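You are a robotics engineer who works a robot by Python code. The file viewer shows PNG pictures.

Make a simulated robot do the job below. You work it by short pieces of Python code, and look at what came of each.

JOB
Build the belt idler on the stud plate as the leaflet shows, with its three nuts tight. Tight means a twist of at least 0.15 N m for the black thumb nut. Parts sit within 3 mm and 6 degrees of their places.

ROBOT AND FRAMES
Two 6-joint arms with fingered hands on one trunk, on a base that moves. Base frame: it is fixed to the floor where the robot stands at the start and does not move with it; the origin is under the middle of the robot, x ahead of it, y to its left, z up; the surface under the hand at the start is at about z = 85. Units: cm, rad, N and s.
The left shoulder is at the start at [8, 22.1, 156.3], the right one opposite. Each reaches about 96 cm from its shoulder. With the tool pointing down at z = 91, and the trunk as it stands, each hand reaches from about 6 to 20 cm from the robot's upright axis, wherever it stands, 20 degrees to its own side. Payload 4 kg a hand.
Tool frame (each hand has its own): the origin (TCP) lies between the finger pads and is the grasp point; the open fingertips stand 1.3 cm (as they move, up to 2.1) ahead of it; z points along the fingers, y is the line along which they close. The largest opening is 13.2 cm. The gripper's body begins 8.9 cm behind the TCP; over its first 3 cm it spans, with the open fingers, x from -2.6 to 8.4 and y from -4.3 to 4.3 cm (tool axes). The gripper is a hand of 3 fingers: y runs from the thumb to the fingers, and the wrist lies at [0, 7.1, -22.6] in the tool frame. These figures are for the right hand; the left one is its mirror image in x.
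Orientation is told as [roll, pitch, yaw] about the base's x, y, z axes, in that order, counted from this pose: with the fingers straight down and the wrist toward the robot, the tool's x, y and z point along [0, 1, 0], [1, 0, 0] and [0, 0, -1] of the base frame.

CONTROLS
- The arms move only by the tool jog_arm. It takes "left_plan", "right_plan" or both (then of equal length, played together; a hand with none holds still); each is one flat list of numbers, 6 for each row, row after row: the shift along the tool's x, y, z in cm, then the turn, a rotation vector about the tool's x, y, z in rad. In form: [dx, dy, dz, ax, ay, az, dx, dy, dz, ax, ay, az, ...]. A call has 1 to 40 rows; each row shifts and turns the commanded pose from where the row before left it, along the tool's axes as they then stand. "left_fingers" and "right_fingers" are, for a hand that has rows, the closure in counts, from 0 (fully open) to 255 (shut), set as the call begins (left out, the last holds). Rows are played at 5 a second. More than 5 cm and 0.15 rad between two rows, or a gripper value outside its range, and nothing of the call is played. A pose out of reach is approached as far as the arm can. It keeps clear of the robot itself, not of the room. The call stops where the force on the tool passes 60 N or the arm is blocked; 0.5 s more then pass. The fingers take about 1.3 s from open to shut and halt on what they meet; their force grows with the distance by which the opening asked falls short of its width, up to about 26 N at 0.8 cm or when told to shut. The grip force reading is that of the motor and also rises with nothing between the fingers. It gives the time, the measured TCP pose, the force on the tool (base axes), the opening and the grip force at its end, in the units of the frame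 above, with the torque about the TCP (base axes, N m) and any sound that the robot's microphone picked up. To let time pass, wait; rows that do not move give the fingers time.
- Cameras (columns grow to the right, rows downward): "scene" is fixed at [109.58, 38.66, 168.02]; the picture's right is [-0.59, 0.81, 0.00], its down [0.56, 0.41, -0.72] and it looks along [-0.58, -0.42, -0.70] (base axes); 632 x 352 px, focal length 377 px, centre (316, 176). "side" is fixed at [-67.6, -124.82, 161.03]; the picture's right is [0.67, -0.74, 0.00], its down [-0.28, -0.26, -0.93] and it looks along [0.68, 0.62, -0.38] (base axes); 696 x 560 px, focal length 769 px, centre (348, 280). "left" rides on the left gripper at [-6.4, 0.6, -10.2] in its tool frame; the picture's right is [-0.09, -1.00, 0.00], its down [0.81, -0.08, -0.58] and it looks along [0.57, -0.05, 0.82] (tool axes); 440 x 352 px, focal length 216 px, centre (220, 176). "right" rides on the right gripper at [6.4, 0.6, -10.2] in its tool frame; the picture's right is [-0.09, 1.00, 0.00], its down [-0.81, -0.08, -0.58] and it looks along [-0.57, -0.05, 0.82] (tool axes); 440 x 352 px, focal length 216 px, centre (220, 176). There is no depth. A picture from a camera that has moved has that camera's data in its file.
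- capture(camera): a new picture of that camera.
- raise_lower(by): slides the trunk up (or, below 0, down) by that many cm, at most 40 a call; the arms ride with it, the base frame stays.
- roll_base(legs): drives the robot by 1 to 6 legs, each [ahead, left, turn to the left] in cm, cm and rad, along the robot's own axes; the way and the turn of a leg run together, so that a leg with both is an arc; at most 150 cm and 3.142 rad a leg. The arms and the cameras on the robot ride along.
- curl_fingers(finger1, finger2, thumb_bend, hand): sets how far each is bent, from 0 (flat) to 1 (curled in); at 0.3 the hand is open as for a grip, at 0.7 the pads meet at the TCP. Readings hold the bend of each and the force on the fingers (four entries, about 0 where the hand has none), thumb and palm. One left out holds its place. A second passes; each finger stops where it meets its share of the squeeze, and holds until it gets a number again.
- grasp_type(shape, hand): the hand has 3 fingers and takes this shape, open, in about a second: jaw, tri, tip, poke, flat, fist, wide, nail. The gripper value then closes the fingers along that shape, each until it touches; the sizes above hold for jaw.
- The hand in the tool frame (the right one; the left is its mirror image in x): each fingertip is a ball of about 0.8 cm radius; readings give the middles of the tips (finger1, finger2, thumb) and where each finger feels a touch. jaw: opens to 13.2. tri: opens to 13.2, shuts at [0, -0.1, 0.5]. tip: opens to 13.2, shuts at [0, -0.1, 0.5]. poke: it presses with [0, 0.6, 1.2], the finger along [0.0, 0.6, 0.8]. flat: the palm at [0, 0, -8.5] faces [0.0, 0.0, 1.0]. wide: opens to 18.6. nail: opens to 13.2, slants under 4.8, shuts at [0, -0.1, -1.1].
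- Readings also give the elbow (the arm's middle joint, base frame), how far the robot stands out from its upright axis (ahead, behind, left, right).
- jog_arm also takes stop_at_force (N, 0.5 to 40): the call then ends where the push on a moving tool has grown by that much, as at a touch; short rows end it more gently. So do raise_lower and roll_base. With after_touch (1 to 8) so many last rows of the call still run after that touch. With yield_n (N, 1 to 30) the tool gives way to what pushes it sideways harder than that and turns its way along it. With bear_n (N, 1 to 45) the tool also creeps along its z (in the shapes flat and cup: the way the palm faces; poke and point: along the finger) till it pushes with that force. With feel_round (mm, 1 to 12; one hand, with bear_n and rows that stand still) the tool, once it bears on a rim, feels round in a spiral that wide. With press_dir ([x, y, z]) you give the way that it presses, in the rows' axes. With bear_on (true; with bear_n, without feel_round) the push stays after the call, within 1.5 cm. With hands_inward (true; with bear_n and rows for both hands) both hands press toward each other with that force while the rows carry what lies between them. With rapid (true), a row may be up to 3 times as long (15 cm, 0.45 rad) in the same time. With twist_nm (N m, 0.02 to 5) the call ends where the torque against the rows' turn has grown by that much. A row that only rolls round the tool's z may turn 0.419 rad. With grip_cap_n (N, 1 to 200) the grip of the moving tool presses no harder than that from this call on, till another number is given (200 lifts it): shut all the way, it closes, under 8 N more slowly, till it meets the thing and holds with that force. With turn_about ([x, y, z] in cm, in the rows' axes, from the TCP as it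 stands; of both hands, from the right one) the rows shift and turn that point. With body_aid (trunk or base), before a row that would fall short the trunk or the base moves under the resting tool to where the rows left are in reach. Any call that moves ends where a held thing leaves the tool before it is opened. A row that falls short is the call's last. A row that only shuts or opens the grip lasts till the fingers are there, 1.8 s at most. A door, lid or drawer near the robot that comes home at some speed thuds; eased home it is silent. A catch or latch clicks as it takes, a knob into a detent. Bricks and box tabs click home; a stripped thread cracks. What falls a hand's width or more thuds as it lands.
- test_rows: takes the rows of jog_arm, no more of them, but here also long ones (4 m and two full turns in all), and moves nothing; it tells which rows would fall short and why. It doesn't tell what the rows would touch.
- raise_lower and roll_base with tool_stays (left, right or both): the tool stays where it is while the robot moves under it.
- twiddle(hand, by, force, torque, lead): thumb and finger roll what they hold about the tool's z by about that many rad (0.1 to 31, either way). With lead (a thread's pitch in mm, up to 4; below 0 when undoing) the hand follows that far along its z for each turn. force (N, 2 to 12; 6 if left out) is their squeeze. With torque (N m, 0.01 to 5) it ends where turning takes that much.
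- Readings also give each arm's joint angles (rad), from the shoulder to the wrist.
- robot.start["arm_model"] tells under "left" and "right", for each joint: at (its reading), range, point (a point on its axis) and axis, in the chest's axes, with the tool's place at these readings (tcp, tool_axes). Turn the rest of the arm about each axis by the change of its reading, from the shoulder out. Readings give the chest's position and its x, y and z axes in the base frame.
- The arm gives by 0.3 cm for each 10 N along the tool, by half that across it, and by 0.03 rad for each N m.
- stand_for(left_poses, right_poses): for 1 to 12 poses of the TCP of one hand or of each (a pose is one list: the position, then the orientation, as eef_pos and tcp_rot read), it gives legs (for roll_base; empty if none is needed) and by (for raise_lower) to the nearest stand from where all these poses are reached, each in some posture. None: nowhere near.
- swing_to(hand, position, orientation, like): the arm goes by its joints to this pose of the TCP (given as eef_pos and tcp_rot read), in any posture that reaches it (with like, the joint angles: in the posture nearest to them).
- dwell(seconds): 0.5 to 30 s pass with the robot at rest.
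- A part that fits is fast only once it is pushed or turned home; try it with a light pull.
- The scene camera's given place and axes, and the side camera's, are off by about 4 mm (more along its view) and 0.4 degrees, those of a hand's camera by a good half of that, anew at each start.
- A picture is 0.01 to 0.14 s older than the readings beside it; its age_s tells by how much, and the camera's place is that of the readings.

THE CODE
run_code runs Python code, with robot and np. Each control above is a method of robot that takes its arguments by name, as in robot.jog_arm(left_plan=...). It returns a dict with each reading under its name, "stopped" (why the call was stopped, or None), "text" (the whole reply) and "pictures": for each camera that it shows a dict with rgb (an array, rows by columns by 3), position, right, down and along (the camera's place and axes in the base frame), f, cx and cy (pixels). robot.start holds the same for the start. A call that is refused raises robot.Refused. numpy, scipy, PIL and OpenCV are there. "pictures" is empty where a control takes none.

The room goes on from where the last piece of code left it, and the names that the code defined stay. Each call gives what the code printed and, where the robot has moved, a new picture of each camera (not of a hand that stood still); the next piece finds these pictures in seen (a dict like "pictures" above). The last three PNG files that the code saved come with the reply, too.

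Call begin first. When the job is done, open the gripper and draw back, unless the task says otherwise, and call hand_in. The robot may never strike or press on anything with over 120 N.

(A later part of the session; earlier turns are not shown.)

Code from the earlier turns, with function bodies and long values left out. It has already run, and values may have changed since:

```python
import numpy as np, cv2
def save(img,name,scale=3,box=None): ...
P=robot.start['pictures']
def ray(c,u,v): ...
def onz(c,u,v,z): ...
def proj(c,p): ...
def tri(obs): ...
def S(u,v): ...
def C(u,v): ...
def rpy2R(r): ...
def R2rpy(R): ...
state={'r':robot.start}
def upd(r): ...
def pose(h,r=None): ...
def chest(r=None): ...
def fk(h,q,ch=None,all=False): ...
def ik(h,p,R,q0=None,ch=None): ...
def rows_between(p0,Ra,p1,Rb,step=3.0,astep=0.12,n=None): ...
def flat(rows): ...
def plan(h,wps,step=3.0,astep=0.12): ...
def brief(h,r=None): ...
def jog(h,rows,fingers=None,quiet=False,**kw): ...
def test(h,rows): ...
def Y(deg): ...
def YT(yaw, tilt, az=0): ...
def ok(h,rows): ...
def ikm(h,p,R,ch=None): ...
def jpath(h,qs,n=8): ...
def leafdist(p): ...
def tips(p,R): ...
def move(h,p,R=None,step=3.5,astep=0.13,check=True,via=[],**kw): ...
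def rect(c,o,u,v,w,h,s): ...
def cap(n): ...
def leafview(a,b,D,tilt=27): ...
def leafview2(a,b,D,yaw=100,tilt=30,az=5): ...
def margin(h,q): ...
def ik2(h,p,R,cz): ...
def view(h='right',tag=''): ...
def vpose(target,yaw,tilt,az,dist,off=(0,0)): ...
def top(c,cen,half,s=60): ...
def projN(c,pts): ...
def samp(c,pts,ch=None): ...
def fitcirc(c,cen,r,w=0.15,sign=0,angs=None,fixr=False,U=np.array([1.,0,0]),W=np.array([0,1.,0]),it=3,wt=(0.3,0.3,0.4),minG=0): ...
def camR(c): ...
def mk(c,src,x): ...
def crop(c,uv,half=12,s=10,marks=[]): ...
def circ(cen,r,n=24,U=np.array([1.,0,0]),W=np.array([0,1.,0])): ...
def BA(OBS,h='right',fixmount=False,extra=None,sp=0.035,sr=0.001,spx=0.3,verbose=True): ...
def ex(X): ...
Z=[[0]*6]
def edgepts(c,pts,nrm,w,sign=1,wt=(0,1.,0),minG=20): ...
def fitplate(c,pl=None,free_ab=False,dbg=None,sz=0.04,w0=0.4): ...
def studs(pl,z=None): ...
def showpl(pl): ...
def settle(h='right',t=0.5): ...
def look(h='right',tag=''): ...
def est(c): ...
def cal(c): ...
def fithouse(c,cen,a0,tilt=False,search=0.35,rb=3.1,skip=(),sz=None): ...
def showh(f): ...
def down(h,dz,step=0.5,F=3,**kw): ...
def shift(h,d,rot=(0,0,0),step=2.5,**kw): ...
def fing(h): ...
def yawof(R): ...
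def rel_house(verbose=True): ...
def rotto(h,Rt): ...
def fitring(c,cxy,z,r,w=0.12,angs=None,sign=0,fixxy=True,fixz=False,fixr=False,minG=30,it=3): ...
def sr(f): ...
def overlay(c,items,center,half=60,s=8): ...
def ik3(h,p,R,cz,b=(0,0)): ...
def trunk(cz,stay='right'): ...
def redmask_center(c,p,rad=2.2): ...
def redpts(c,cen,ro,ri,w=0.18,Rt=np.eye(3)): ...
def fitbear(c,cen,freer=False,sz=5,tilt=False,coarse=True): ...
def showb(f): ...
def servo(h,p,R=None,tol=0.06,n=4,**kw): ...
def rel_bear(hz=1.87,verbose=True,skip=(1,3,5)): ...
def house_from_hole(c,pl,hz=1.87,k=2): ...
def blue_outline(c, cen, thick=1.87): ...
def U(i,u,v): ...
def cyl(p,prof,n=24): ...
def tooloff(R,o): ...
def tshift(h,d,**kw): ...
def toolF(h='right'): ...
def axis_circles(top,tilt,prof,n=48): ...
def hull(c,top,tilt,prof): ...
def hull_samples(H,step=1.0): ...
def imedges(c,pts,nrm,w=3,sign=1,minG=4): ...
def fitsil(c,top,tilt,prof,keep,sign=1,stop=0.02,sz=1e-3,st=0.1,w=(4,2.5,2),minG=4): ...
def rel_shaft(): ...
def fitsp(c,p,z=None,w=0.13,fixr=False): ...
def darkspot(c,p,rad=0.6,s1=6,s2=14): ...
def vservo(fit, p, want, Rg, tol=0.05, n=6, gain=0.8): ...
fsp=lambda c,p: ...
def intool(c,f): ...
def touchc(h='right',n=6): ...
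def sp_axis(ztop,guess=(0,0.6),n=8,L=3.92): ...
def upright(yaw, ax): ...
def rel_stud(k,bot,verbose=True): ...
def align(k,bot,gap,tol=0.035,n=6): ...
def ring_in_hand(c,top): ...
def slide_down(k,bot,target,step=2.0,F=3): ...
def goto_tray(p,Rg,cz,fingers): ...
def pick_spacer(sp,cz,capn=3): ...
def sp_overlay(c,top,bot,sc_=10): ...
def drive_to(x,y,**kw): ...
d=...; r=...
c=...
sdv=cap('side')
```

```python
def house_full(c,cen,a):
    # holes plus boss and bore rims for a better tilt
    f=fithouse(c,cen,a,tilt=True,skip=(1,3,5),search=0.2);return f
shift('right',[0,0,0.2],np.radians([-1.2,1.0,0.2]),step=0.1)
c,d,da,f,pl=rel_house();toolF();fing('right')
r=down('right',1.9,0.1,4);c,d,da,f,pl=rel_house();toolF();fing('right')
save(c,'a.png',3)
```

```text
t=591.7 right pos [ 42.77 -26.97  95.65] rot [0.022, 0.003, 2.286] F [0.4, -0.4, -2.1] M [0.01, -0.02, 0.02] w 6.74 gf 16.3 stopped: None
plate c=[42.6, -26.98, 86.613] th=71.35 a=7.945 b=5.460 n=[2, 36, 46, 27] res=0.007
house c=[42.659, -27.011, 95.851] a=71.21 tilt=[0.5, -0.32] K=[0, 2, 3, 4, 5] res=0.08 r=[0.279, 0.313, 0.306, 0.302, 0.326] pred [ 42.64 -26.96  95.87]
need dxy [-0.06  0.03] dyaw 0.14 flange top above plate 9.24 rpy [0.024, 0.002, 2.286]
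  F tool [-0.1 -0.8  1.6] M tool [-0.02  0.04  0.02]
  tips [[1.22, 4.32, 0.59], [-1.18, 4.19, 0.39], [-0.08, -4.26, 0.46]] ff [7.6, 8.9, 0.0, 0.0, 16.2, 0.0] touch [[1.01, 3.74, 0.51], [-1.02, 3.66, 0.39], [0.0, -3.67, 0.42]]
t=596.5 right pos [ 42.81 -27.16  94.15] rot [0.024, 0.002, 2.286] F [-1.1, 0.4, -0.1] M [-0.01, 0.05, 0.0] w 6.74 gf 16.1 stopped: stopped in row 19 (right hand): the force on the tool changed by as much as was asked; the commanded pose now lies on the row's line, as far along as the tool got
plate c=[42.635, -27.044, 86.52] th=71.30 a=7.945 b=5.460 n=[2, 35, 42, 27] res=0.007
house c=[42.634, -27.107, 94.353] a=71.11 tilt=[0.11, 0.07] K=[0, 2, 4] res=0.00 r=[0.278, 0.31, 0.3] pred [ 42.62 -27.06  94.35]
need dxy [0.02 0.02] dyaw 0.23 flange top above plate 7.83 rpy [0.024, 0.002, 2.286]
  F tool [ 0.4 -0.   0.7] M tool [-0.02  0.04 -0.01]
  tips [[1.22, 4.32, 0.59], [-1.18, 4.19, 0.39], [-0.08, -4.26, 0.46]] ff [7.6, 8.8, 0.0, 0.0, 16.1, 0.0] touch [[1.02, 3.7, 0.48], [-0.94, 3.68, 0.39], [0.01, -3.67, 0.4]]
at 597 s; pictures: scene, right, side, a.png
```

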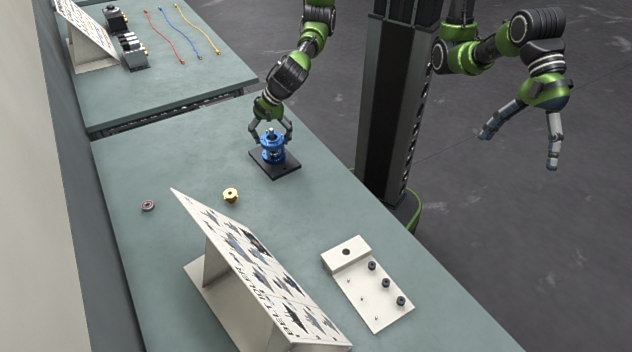

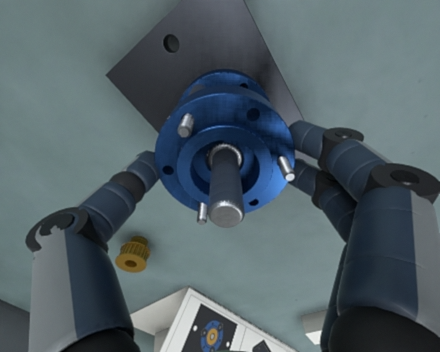

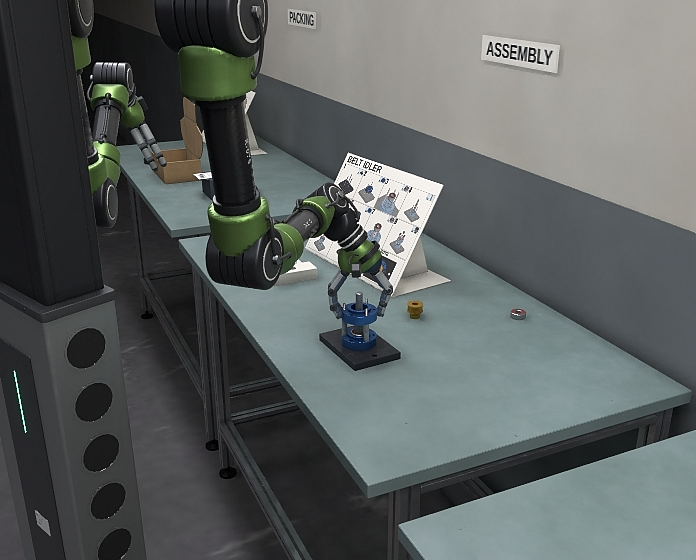

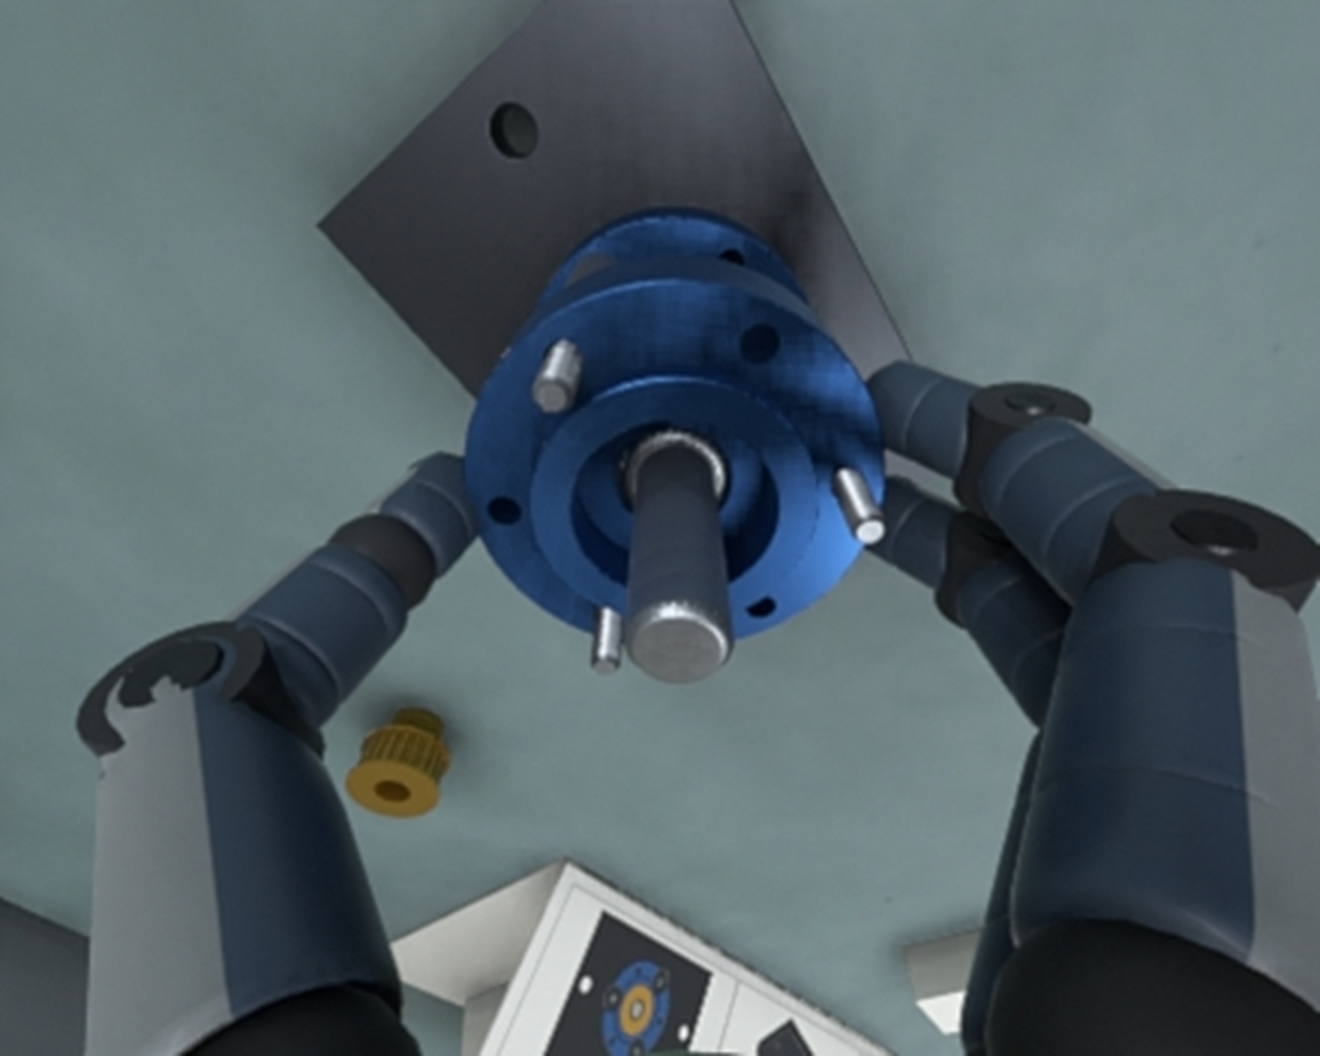

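```python
jog('right',Z*5,bear_n=4)
jog('right',Z*4,fingers=70)
shift('right',[0,0,0.1],quiet=True)
c=look();pl=fitplate(c);f=fithouse(c,pl['c']+[0,0,7.75],pl['th'],tilt=False,skip=(1,3,5));print(showh(f) if f else None,showpl(pl))
shift('right',[0,0,7],step=1,stop_at_force=6)
c=look();pl=fitplate(c);f=fithouse(c,pl['c']+[0,0,7.75],pl['th'],tilt=False,skip=(1,3,5));print(showh(f) if f else None,showpl(pl))
sdv=cap('side');save(np.hstack([crop(sdv,projN(sdv,[42.6,-27.1,92]),40,10),crop(c,projN(c,[42.6,-27.1,94]),50,8,[(projN(c,circ(pl['c']+[0,0,11.45],0.58)),(255,0,0))])]),'b.png',1)
yaws=[120,135,150,160]
for b in((0,0),(3,7),(5,8)):
  for cz in(140,135,130):
    o=[ik3('right',(80,-43.75,86.5),Y(y),cz,b) for y in yaws];o2=ik3('right',(78,-42,95),Y(140),cz,b)
    print(b,cz,' '.join(f"{x[0]:5.2f}" for x in o),o[1][1],o[2][1],o2)
```

```text
t=598.2 right pos [ 42.8  -27.16  94.13] rot [0.024, 0.002, 2.286] F [0.2, 0.2, 1.6] M [0.02, 0.03, 0.01] w 6.74 gf 15.8 stopped: None
t=600.0 right pos [ 42.72 -27.15  93.85] rot [0.024, 0.003, 2.286] F [0.2, 0.4, 0.4] M [-0.02, 0.02, 0.01] w 9.57 gf 0.2 stopped: None
c=[42.548, -27.197, 94.308] a=71.12 tilt=[0.0, 0.0] K=[0, 2, 4] res=0.05 r=[0.281, 0.312, 0.301] c=[42.547, -27.146, 86.499] th=71.25 a=7.945 b=5.460 n=[1, 36, 45, 27] res=0.006
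t=604.4 right pos [ 42.59 -27.16 101.11] rot [0.022, 0.003, 2.286] F [-0.5, 0.3, -0.2] M [-0.03, -0.03, -0.02] w 9.58 gf 0.1 stopped: None
c=[42.545, -27.142, 94.354] a=71.18 tilt=[0.0, 0.0] K=[0, 2, 4] res=0.01 r=[0.267, 0.299, 0.284] c=[42.531, -27.088, 86.577] th=71.28 a=7.945 b=5.460 n=[17, 41, 62, 34] res=0.011
(0, 0) 140 -1.00 -1.00 -1.00 -1.00 None None (np.float64(0.4067963986210198), array([ 39.27, -29.44, 120.74]))
(0, 0) 135 -1.00 -1.00 -1.00 -1.00 None None (np.float64(0.3714561679212194), array([ 39.18, -29.42, 115.59]))
(0, 0) 130 -1.00 -1.00  0.17 -1.00 None [ 41.31 -31.17 115.52] (np.float64(0.3303513282001149), array([ 39.66, -29.53, 111.43]))
(3, 7) 140 -1.00 -1.00 -1.00 -1.00 None None (np.float64(0.28128393939563656), array([ 40.3 , -25.65, 119.22]))
(3, 7) 135 -1.00 -1.00 -1.00 -1.00 None None (np.float64(0.24014549414102282), array([ 40.41, -25.68, 114.38]))
(3, 7) 130 -1.00  0.19  0.05 -1.00 [ 43.26 -26.94 115.18] [ 42.21 -27.49 113.47] (np.float64(0.2096019194836818), array([ 40.98, -25.89, 110.35]))
(5, 8) 140 -1.00 -1.00 -1.00 -1.00 None None (np.float64(0.2337185799601591), array([ 40.58, -24.82, 117.05]))
(5, 8) 135 -1.00  0.13  0.03 -1.00 [ 44.32 -26.48 118.69] [ 43.09 -26.93 116.82] (np.float64(0.19983521434568363), array([ 40.92, -24.95, 112.53]))
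(5, 8) 130  0.29  0.35  0.00 -1.00 [ 43.11 -25.99 111.21] [ 42.3  -26.59 110.34] (np.float64(0.17320171937459872), array([ 41.67, -25.24, 108.65]))
at 605 s; pictures: scene, right, side, b.png
```

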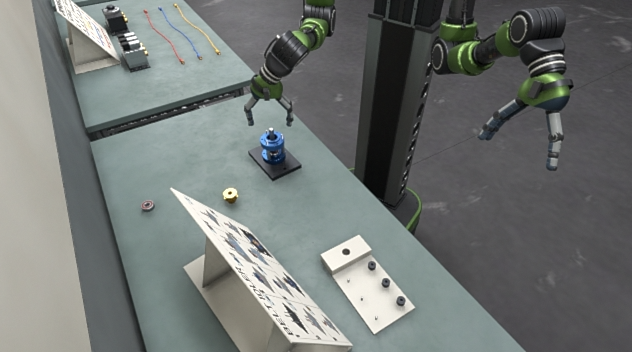

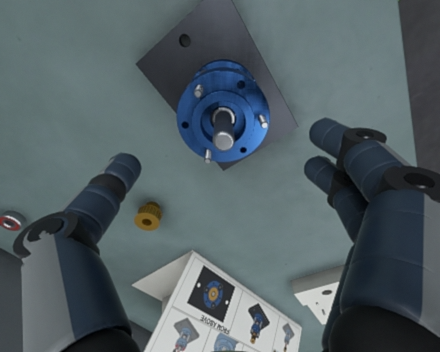

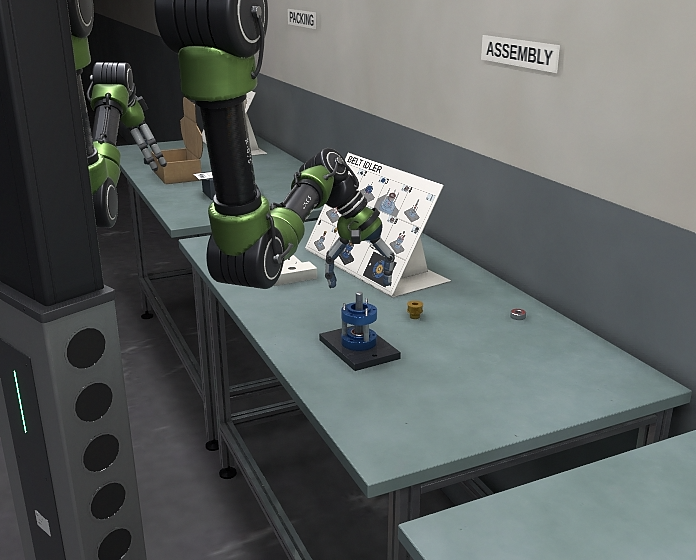

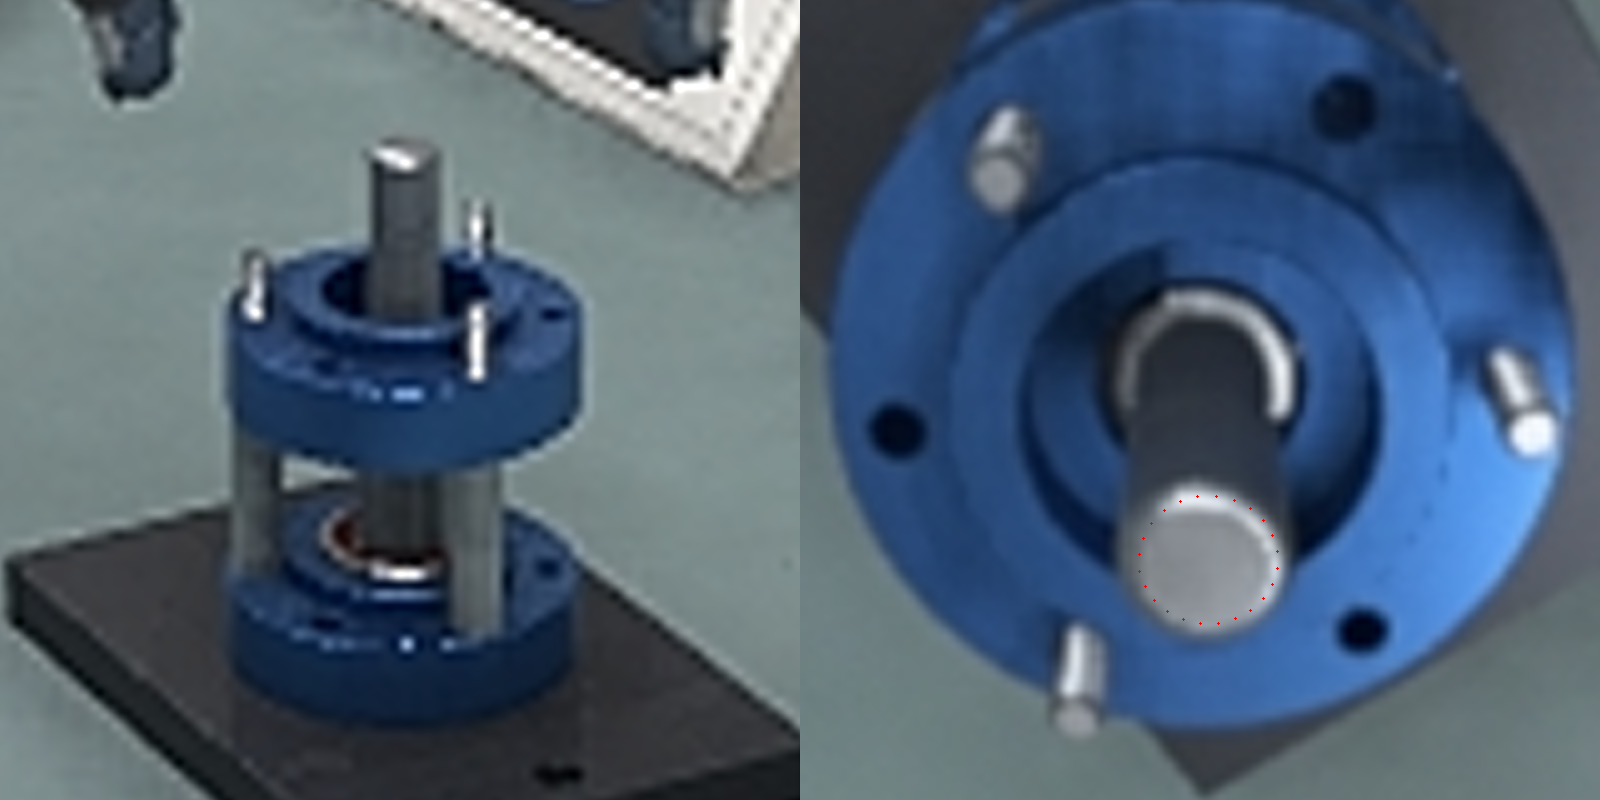

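```python
sd0=P['side'];sdm=dict(sd0,position=sd0['position']-np.array([6.27,17.79,0]))
es,e=tri([(sd0,165.5,545),(sdm,147,503)]);print('estop',es,e)
nT=np.array([0.919,-0.393])
for uv in((120,495),(135,488),(150,487),(165,490),(200,510),(225,530),(238,548),(241,558)):
    q=onz(sdm,*uv,es[2]-2);print(uv,q,q[:2]@nT)
for z in(14,17,20):
    print(z,onz(sd0,100+362/3,230+590/3,z),onz(sd0,100+570/3,230+985/3,z),onz(sd0,100+570/3,230+985/3,z)[:2]@nT)
for b in((0,0),(1,-3),(0,-5)):
  for cz in(133,130,127):
    o=[ik3('right',(80,-43.75,86.5),Y(y),cz,b) for y in yaws];o2=ik3('right',(79,-43,92),Y(145),cz,b)
    print(b,cz,' '.join(f"{x[0]:5.2f}" for x in o),o[2][1],o2)
```

```text
estop [17.05 16.19 22.5 ] [0.06, 0.06]
(120, 495) [15.25 27.2  20.5 ] 3.3244334387483288
(135, 488) [19.94 26.78 20.5 ] 7.804763433875492
(150, 487) [23.14 23.96 20.5 ] 11.85453047258595
(165, 490) [25.27 19.59 20.5 ] 15.52722741126642
(200, 510) [26.65  5.02 20.5 ] 22.515879099044295
(225, 530) [26.12 -6.53 20.5 ] 26.5670178520451
(238, 548) [ 24.   -14.42  20.5 ] 27.726046286313746
(241, 558) [ 22.16 -17.8   20.5 ] 27.356578812794666
14 [69.34 59.57 14.  ] [41.63 -4.01 14.  ] 39.833314022681186
17 [66.55 55.81 17.  ] [39.4  -6.47 17.  ] 38.75387198998007
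20 [63.75 52.05 20.  ] [37.17 -8.94 20.  ] 37.67442995727897
(0, 0) 133 -1.00 -1.00 -1.00 -1.00 None (np.float64(0.28119430343780527), array([ 39.92, -30.25, 115.2 ]))
(0, 0) 130 -1.00 -1.00  0.17 -1.00 [ 41.31 -31.17 115.52] (np.float64(0.2563648326957524), array([ 39.98, -30.27, 112.32]))
(0, 0) 127 -1.00  0.20  0.17 -1.00 [ 40.79 -31.03 111.29] (np.float64(0.23624724801927366), array([ 40.23, -30.33, 109.81]))
(1, -3) 133 -1.00  0.15  0.25 -1.00 [ 40.83 -32.42 114.68] (np.float64(0.30065097155539666), array([ 39.65, -31.61, 112.48]))
(1, -3) 130  0.07  0.34  0.22 -1.00 [ 40.43 -32.33 110.97] (np.float64(0.2777454632668488), array([ 39.9 , -31.66, 109.88]))
(1, -3) 127  0.28  0.45  0.20 -1.00 [ 40.4  -32.32 107.91] (np.float64(0.25808019113350644), array([ 40.3 , -31.75, 107.53]))
(0, -5) 133 -1.00 -1.00  0.21  0.04 [ 40.9  -33.56 116.32] (np.float64(0.3436100812437126), array([ 39.39, -32.7 , 113.34]))
(0, -5) 130 -1.00  0.24  0.27  0.03 [ 40.28 -33.43 112.08] (np.float64(0.31796736413674465), array([ 39.59, -32.74, 110.66]))
(0, -5) 127  0.15  0.37  0.24  0.01 [ 40.15 -33.4  108.84] (np.float64(0.29623192012083477), array([ 39.94, -32.8 , 108.27]))
at 605 s; pictures: none, as the robot has not moved
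```

```python
move('right',[54,-42,103],Y(138),via=[([44,-29,103],None)])
drive_to(1.5,-3)
move('right',[66,-37,100],Y(142));trunk(147)
move('right',[74,-40.5,96],Y(145));trunk(139)
move('right',[78,-42.6,93],Y(146));trunk(133)
move('right',[80,-43.75,89.5],Y(147),fingers=160)
c=look();print(state['r']['right_elbow'],state['r']['right_joint angles'])
fb=fitbear(c,[80,-43.75,86.25]);print(showb(fb))
```

```text
t=606.8 right pos [ 53.93 -42.02 102.78] rot [0.001, -0.002, 2.415] F [-0.5, -0.3, 0.0] M [-0.02, -0.01, -0.01] w 9.58 gf 0.0 stopped: None
base [1.12, -3.21, 0.003] None [62.05, -30.65, 102.86]
t=610.3 right pos [ 65.71 -36.9   99.96] rot [-0.001, -0.004, 2.474] F [0.3, -1.2, 0.2] M [-0.01, -0.01, -0.01] w 9.58 gf 0.1 stopped: None
chest [1.57, -2.99, 147.36] elbow [27.14, -27.59, 114.22] stopped None
t=614.2 right pos [ 74.31 -40.46  95.94] rot [-0.001, 0.005, 2.532] F [-0.2, -0.3, -0.2] M [0.0, 0.01, -0.01] w 9.58 gf 0.0 stopped: None
chest [1.57, -2.96, 138.73] elbow [35.0, -29.74, 111.73] stopped None
t=617.2 right pos [ 77.99 -42.69  93.07] rot [0.003, 0.0, 2.549] F [-0.1, 0.1, -0.1] M [-0.02, 0.01, 0.0] w 9.58 gf 0.0 stopped: None
chest [1.78, -3.03, 132.91] elbow [38.63, -31.29, 110.13] stopped None
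t=619.8 right pos [ 79.95 -43.72  89.51] rot [-0.002, -0.005, 2.564] F [-0.7, 0.2, 0.6] M [-0.03, 0.04, 0.03] w 5.45 gf 0.0 stopped: None
[40.05, -32.43, 112.86] [0.227, 0.904, 0.0, 0.768, -0.258, -1.021, -2.726]
c=[79.881, -43.69, 86.173] ro=1.500 ri=1.063 tilt=[-0.0, 0.0] n=120 res=0.007
at 620 s; pictures: scene, right, left, side
```

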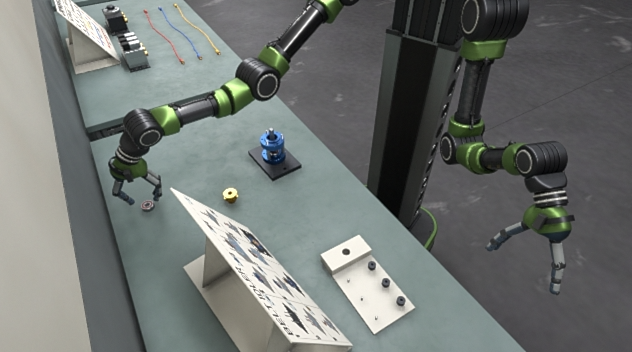

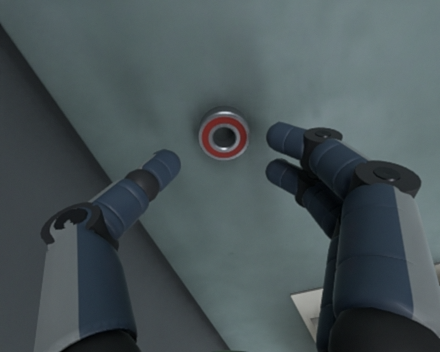

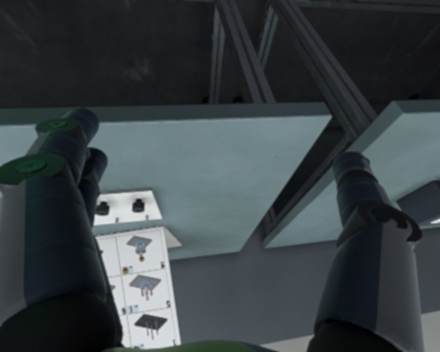

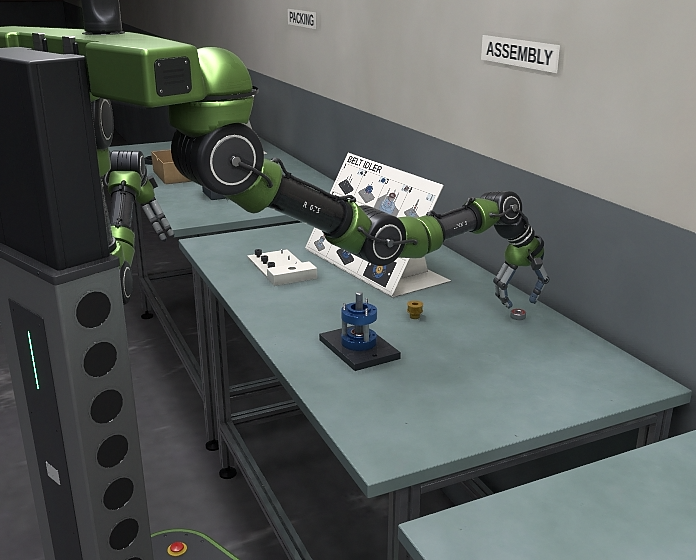

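```python
trunk(131.5)
Rg=Y(147)
def fbear(c,p):
    f=fitbear(c,p);f['r']=f['ro'];f['inl']=f['n'];return f
c,f=vservo(fbear,fb['c'],[0,0.12,1.5],Rg,tol=0.15,n=3)
c,f=vservo(fbear,f['c'],[0,0.12,0.38],Rg,tol=0.08,n=5)
jog('right',Z*6,fingers=255,grip_cap_n=10);fing('right')
c=look();fb=fitbear(c,f['c'],tilt=True);print(showb(fb),c['R'].T@(fb['c']-c['pe']))
shift('right',[0,0,3],step=0.75);fing('right')
c=look();fb=fitbear(c,fb['c']+[0,0,3],tilt=True);inb=c['R'].T@(fb['c']-c['pe']);print(showb(fb),inb,state['r']['right_elbow'])
```

```text
chest [1.63, -3.05, 131.54] elbow [40.45, -32.29, 111.41] stopped None
  vs [0.07 0.09 3.3 ] r 1.5 120 pe [ 79.99 -43.7   89.48]
  vs [0.01 0.17 1.6 ] r 1.5 120 pe [ 80.05 -43.76  87.84]
  vs [0.01 0.17 1.59] r 1.5 120 pe [ 80.05 -43.76  87.84]
  vs [-0.04 -0.06  0.36] r 1.5 120 pe [ 79.8  -43.72  86.68]
  vs [-0.1   0.11  0.46] r 1.5 120 pe [ 79.81 -43.86  86.69]
  vs [0.03 0.14 0.35] r 1.5 120 pe [ 79.96 -43.78  86.58]
t=630.2 right pos [ 79.9  -43.76  86.53] rot [0.002, 0.0, 2.561] F [0.0, -0.1, 0.6] M [0.03, 0.02, 0.02] w 2.83 gf 10.1 stopped: None
  tips [[1.22, 2.2, 0.57], [-1.15, 2.21, 0.49], [0.02, -2.19, 0.38]] ff [5.3, 4.3, 0.1, 0.0, 9.6, 0.0] touch [[0.86, 1.66, 0.45], [-0.76, 1.72, 0.5], [-0.11, -1.59, 0.34]]
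c=[79.807, -43.706, 86.255] ro=1.500 ri=1.063 tilt=[0.1, -0.8] n=120 res=0.007 [0.01 0.15 0.29]
t=632.2 right pos [ 80.05 -43.9   89.67] rot [0.002, 0.002, 2.561] F [0.4, 0.3, -0.6] M [-0.01, 0.0, -0.03] w 2.83 gf 10.4 stopped: None
  tips [[1.22, 2.2, 0.57], [-1.15, 2.21, 0.49], [0.02, -2.19, 0.38]] ff [5.3, 4.2, 0.0, 0.1, 9.5, 0.0] touch [[0.87, 1.74, 0.54], [-0.89, 1.7, 0.47], [-0.02, -1.61, 0.45]]
c=[79.954, -43.82, 89.342] ro=1.500 ri=1.063 tilt=[0.1, -1.0] n=120 res=0.006 [0.02 0.15 0.28] [40.15, -32.0, 111.35]
at 633 s; pictures: scene, right, left, side
```

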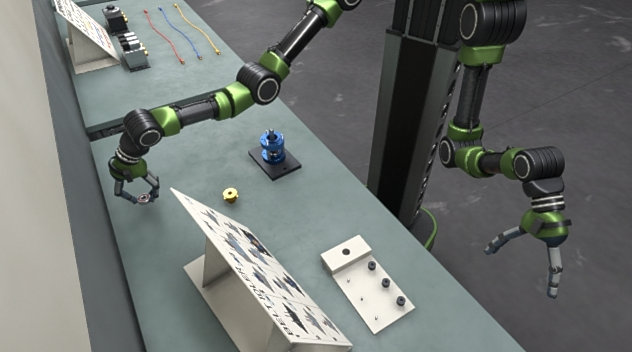

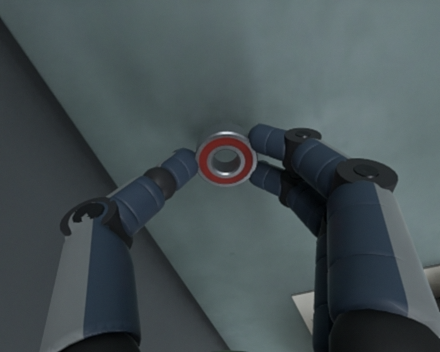

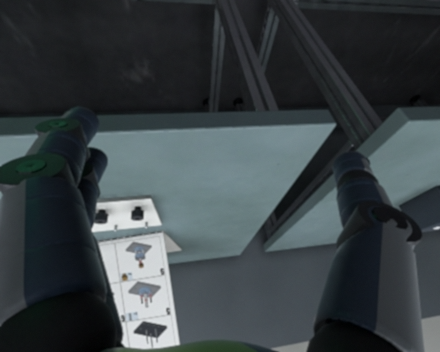

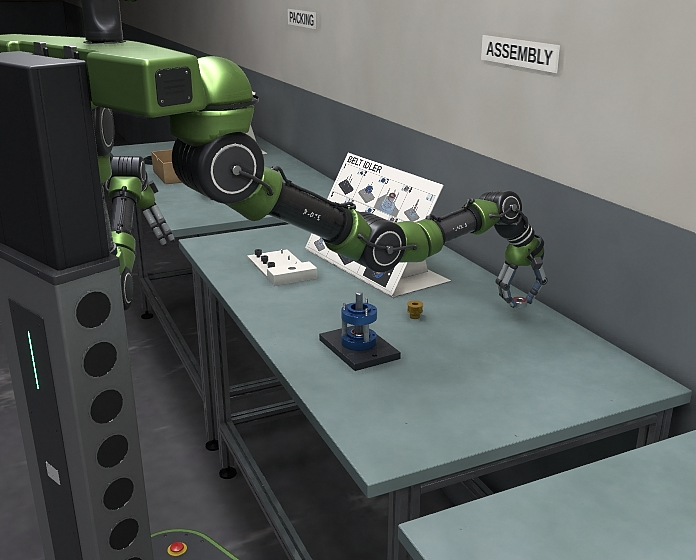

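```python
move('right',[78,-42.6,94],Y(146));trunk(140)
move('right',[73,-40,97],Y(143));trunk(148)
move('right',[64,-36,102],Y(138));trunk(156)
Rg=Y(131.3);pt=np.array([42.58,-27.12,0])-(Rg@inb)*[1,1,0]
move('right',pt+[0,0,102]+Rg@[-3.2,0,0],Rg,via=[([52,-28,103],Rg)])
c=look();pl=fitplate(c);print(showpl(pl))
fs=fitring(c,pl['c'],pl['c'][2]+11.35,0.7,w=0.1,fixxy=False,fixz=True);print(sr(fs),fs['c']-pl['c'])
fh=fithouse(c,pl['c']+[0,0,7.79],pl['th'],skip=(1,3,5),sz=0.03);print(showh(fh) if fh else None)
save(crop(c,projN(c,pl['c']+[0,0,9]),45,10,[(projN(c,circ(fs['c'],fs['r'])),(255,0,0)),(projN(c,circ(pl['c']+[0,0,11.45],0.58)),(0,255,0))]),'a.png',1)
```

```text
t=633.7 right pos [ 78.07 -42.52  93.91] rot [-0.003, -0.003, 2.548] F [0.0, -0.7, -0.8] M [0.01, 0.0, 0.0] w 2.83 gf 10.4 stopped: None
chest [1.67, -2.99, 139.69] elbow [38.37, -31.44, 116.54] stopped None
t=636.7 right pos [ 72.83 -40.06  97.23] rot [0.0, 0.005, 2.498] F [-0.3, 0.0, -0.3] M [0.0, -0.03, -0.01] w 2.8 gf 10.2 stopped: None
chest [1.63, -2.94, 147.92] elbow [33.43, -29.78, 119.38] stopped None
t=640.1 right pos [ 63.95 -36.02 101.95] rot [-0.003, 0.002, 2.407] F [0.2, -0.6, 0.0] M [0.01, -0.02, 0.02] w 2.8 gf 10.0 stopped: None
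chest [1.55, -2.9, 156.33] elbow [24.26, -27.2, 121.67] stopped None
t=644.3 right pos [ 45.1  -24.81 102.23] rot [0.006, 0.0, 2.292] F [0.6, -0.2, -0.7] M [-0.01, -0.02, -0.01] w 2.84 gf 10.3 stopped: None
c=[42.695, -27.081, 86.677] th=71.28 a=7.945 b=5.460 n=[9, 10, 38, 36] res=0.006
c=[42.761, -27.086, 98.027] r=0.697 n=72 inl=60 res=0.010 [ 0.07 -0.   11.35]
c=[42.666, -27.122, 94.457] a=71.07 tilt=[-0.0, 0.0] K=[0, 2, 4] res=0.05 r=[0.281, 0.3, 0.294]
at 645 s; pictures: scene, right, left, side, a.png
```

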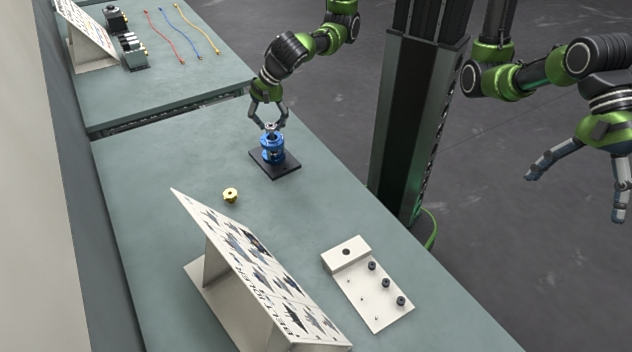

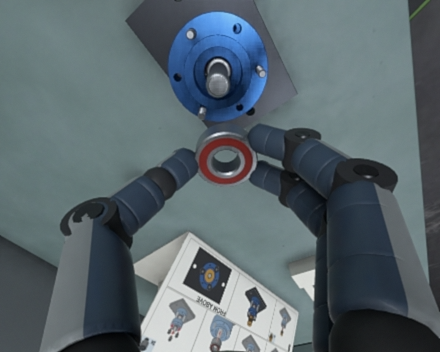

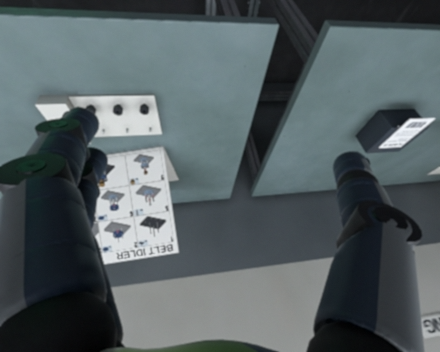

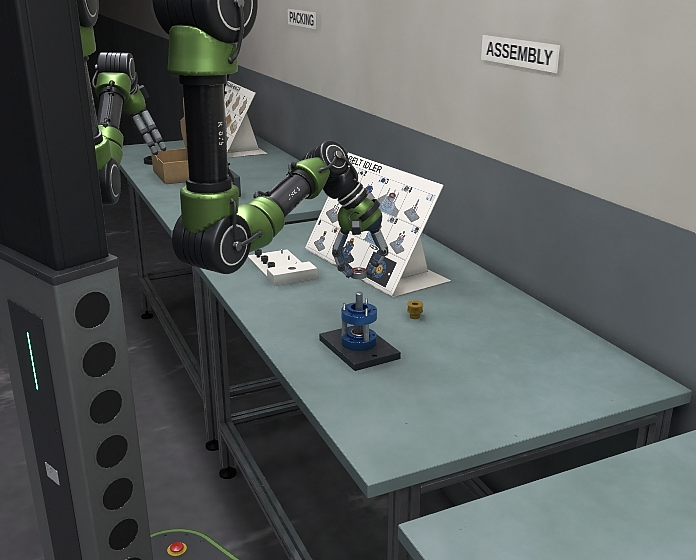

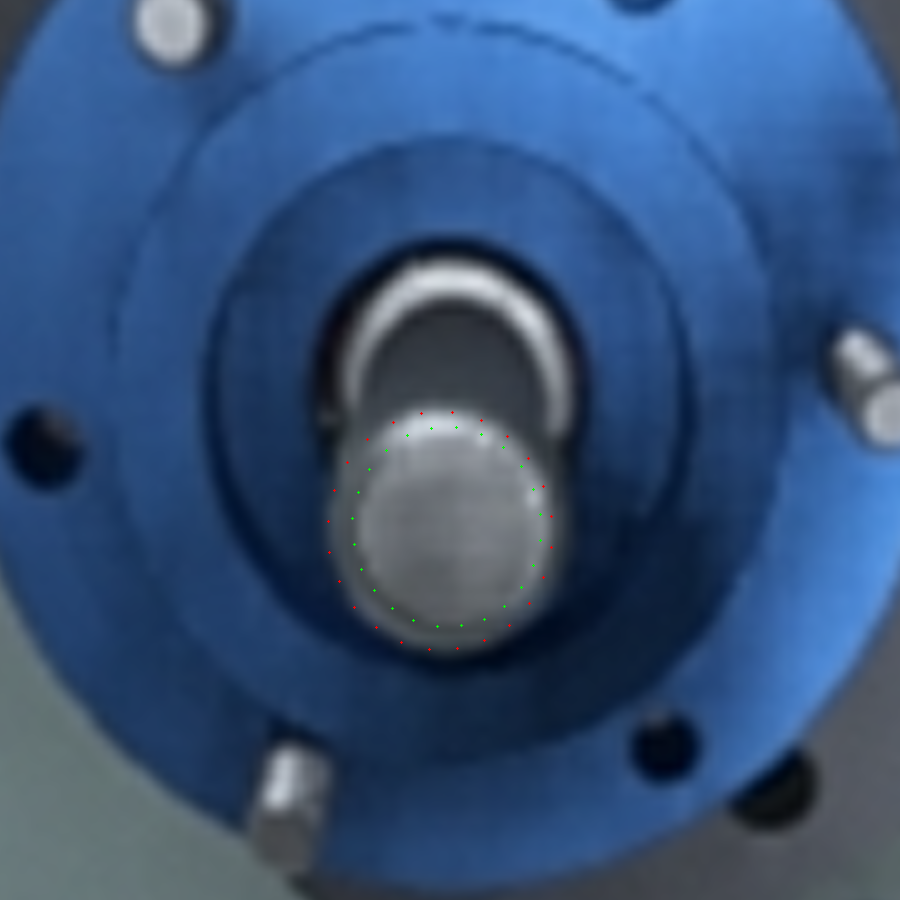

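```python
import inspect
print(pose('right'), pt, inb)
```

```text
(array([ 45.07, -24.83, 102.23]), array([[-0.75, -0.66, -0.  ],
       [-0.66,  0.75, -0.  ],
       [ 0.  ,  0.  , -1.  ]])) [ 42.69 -27.22   0.  ] [0.02 0.15 0.28]
at 645 s; pictures: none, as the robot has not moved
```

```python
move('right',[pt[0],pt[1],100.3],Rg,via=[([pt[0],pt[1],101.8],Rg)],step=1.5,stop_at_force=4)
c,d,fb,fh,pl=rel_bear(hz=7.79)
save(c,'a.png',2.5)
```

```text
t=647.7 right pos [ 42.63 -27.38 100.04] rot [-0.003, -0.003, 2.292] F [1.0, -0.4, -0.1] M [-0.01, -0.03, 0.0] w 2.83 gf 9.9 stopped: None
few holes [(4, array([186.3 , 129.41]), np.float64(0.295665745972295))]
plate c=[42.596, -27.13, 86.536] th=71.31 a=7.945 b=5.460 n=[0, 38, 62, 31] res=0.005
bear c=[42.665, -27.405, 99.671] ro=1.500 ri=1.063 tilt=[-0.2, -0.8] n=120 res=0.008 inhand [-0.01  0.14  0.29]
house None
need (tool xy) [-0.09  0.21] bearing top above plate 13.13 studC in tool [-0.12  3.48  4.25] rpy [-0.003, -0.003, 2.292]
at 648 s; pictures: scene, right, side, a.png
```

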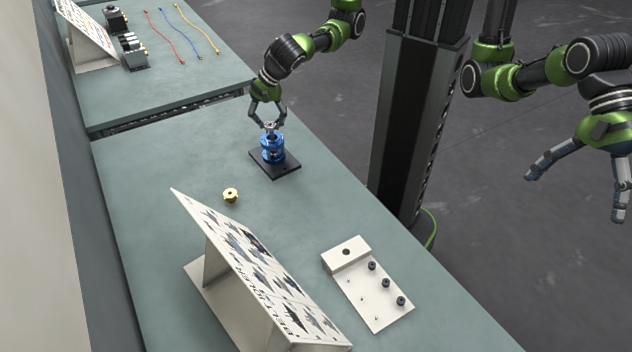

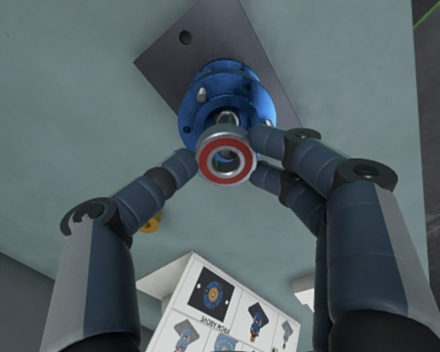

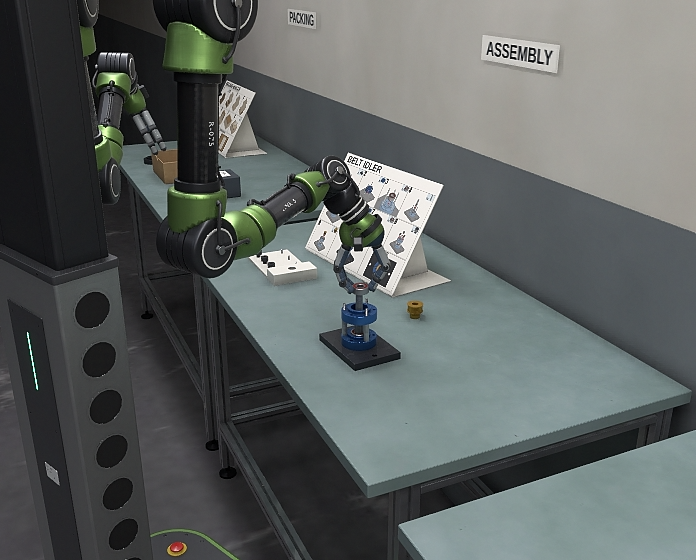

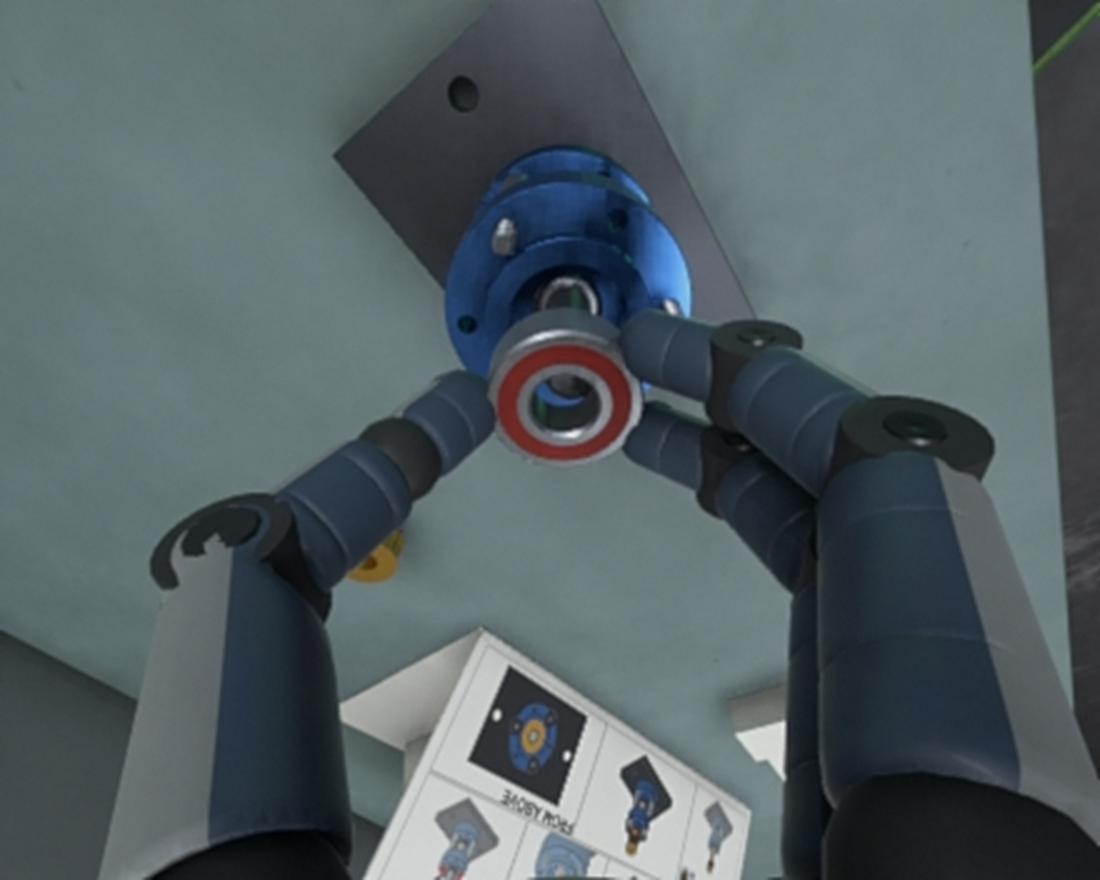

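```python
def rel_b2():
    c=look();pl=fitplate(c)
    fb=fitbear(c,c['pe']+c['R']@inb,tilt=True,coarse=False)
    d=pl['c']-fb['c']
    print('plate',showpl(pl));print('  bear',showb(fb),'inhand',(c['R'].T@(fb['c']-c['pe'])).round(3),'need xy',d[:2].round(3),'top above plate',-d[2].round(2))
    return c,d,fb,pl
for i in range(5):
    c,d,fb,pl=rel_b2()
    e=d[:2]+[0.01,-0.01]
    if np.linalg.norm(e)<0.035: break
    shift('right',[e[0]*0.85,e[1]*0.85,0],step=0.4,quiet=True,stop_at_force=4)
top=pl['c']+[0,0,11.45]
im=overlay(c,[(circ(top,0.68),(255,255,0)),(circ(fb['c'],0.7),(0,255,0)),(circ(fb['c']-[0,0,1.25],0.7),(0,255,255))],fb['c'],40,10)
save(im,'a.png',1)
```

```text
plate c=[42.599, -27.133, 86.53] th=71.27 a=7.945 b=5.460 n=[1, 38, 55, 31] res=0.006
  bear c=[42.671, -27.416, 99.677] ro=1.500 ri=1.063 tilt=[-0.3, -0.7] n=120 res=0.009 inhand [-0.    0.14  0.28] need xy [-0.07  0.28] top above plate 13.15
plate c=[42.51, -27.017, 86.551] th=71.31 a=7.945 b=5.460 n=[0, 37, 57, 31] res=0.007
  bear c=[42.472, -27.081, 99.674] ro=1.500 ri=1.063 tilt=[-0.3, -0.8] n=120 res=0.007 inhand [-0.    0.14  0.29] need xy [0.04 0.06] top above plate 13.12
plate c=[42.505, -27.018, 86.555] th=71.41 a=7.945 b=5.460 n=[0, 38, 49, 23] res=0.007
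  bear c=[42.499, -27.085, 99.713] ro=1.500 ri=1.063 tilt=[-0.3, -0.7] n=120 res=0.008 inhand [-0.01  0.14  0.29] need xy [0.01 0.07] top above plate 13.16
plate c=[42.523, -27.01, 86.566] th=71.29 a=7.945 b=5.460 n=[0, 37, 46, 30] res=0.007
  bear c=[42.516, -27.082, 99.728] ro=1.500 ri=1.063 tilt=[-0.2, -0.7] n=120 res=0.008 inhand [-0.    0.14  0.28] need xy [0.01 0.07] top above plate 13.16
plate c=[42.592, -27.168, 86.545] th=71.35 a=7.945 b=5.460 n=[1, 36, 63, 31] res=0.007
  bear c=[42.639, -27.12, 99.787] ro=1.500 ri=1.063 tilt=[-0.3, -0.8] n=120 res=0.008 inhand [-0.01  0.14  0.29] need xy [-0.05 -0.05] top above plate 13.24
at 653 s; pictures: scene, right, side, a.png
```

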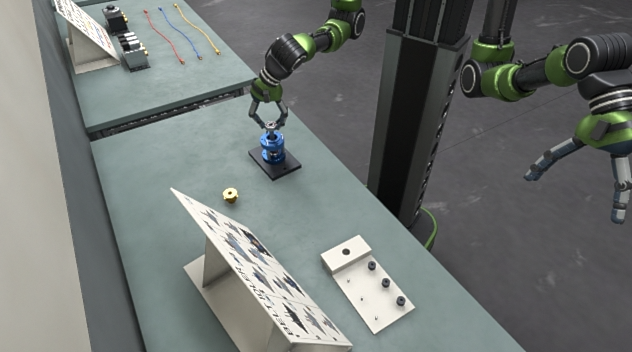

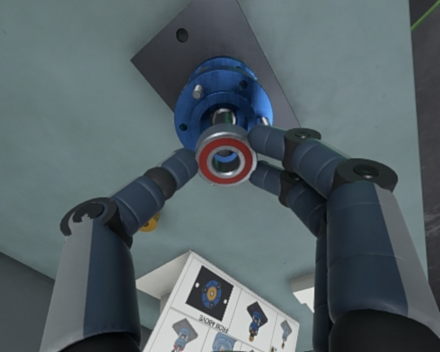

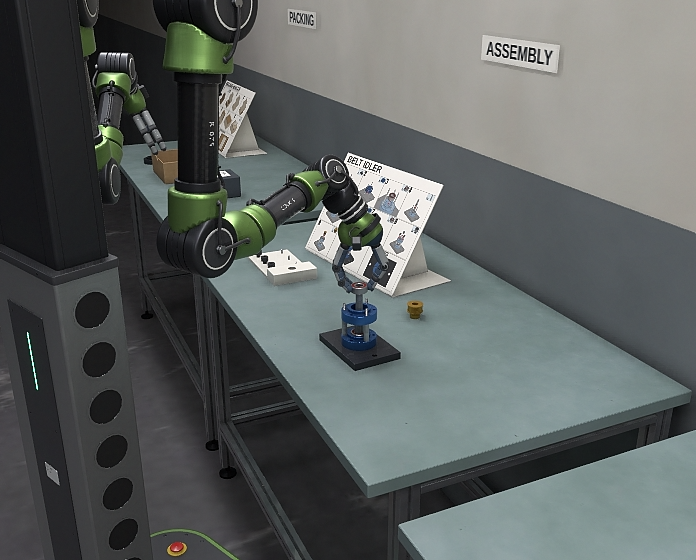

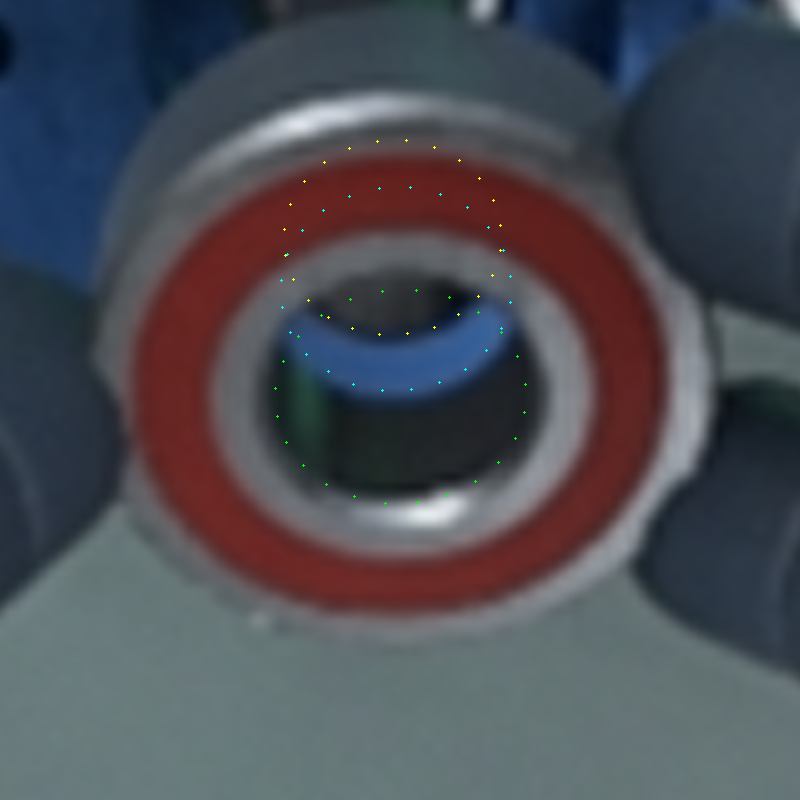

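```python
r=shift('right',[-0.01,-0.02,-0.4],step=0.2,stop_at_force=3)
c,d,fb,pl=rel_b2()
for i in range(3):
    e=d[:2]+[0.01,-0.01]
    if np.linalg.norm(e)<0.05: break
    shift('right',[e[0]*0.7,e[1]*0.7,0],step=0.4,quiet=True,stop_at_force=4)
    c,d,fb,pl=rel_b2()
top=pl['c']+[0,0,11.45]
im=overlay(c,[(circ(top,0.68),(255,255,0)),(circ(fb['c'],0.7),(0,255,0)),(circ(fb['c']-[0,0,1.25],0.7),(0,255,255))],fb['c'],40,10)
save(im,'a.png',1)
```

```text
t=654.3 right pos [ 42.6  -27.16  99.76] rot [-0.003, -0.003, 2.292] F [0.2, -0.3, -0.3] M [0.0, -0.03, 0.0] w 2.83 gf 9.9 stopped: None
plate c=[42.607, -27.041, 86.603] th=71.31 a=7.945 b=5.460 n=[0, 37, 61, 29] res=0.007
  bear c=[42.55, -26.988, 99.416] ro=1.500 ri=1.063 tilt=[-0.4, -0.6] n=120 res=0.008 inhand [-0.    0.14  0.28] need xy [ 0.06 -0.05] top above plate 12.81
plate c=[42.599, -27.062, 86.545] th=71.29 a=7.945 b=5.460 n=[0, 37, 62, 31] res=0.007
  bear c=[42.625, -27.096, 99.386] ro=1.500 ri=1.063 tilt=[-0.4, -0.8] n=120 res=0.007 inhand [-0.01  0.14  0.29] need xy [-0.03  0.03] top above plate 12.84
at 656 s; pictures: scene, right, side, a.png
```

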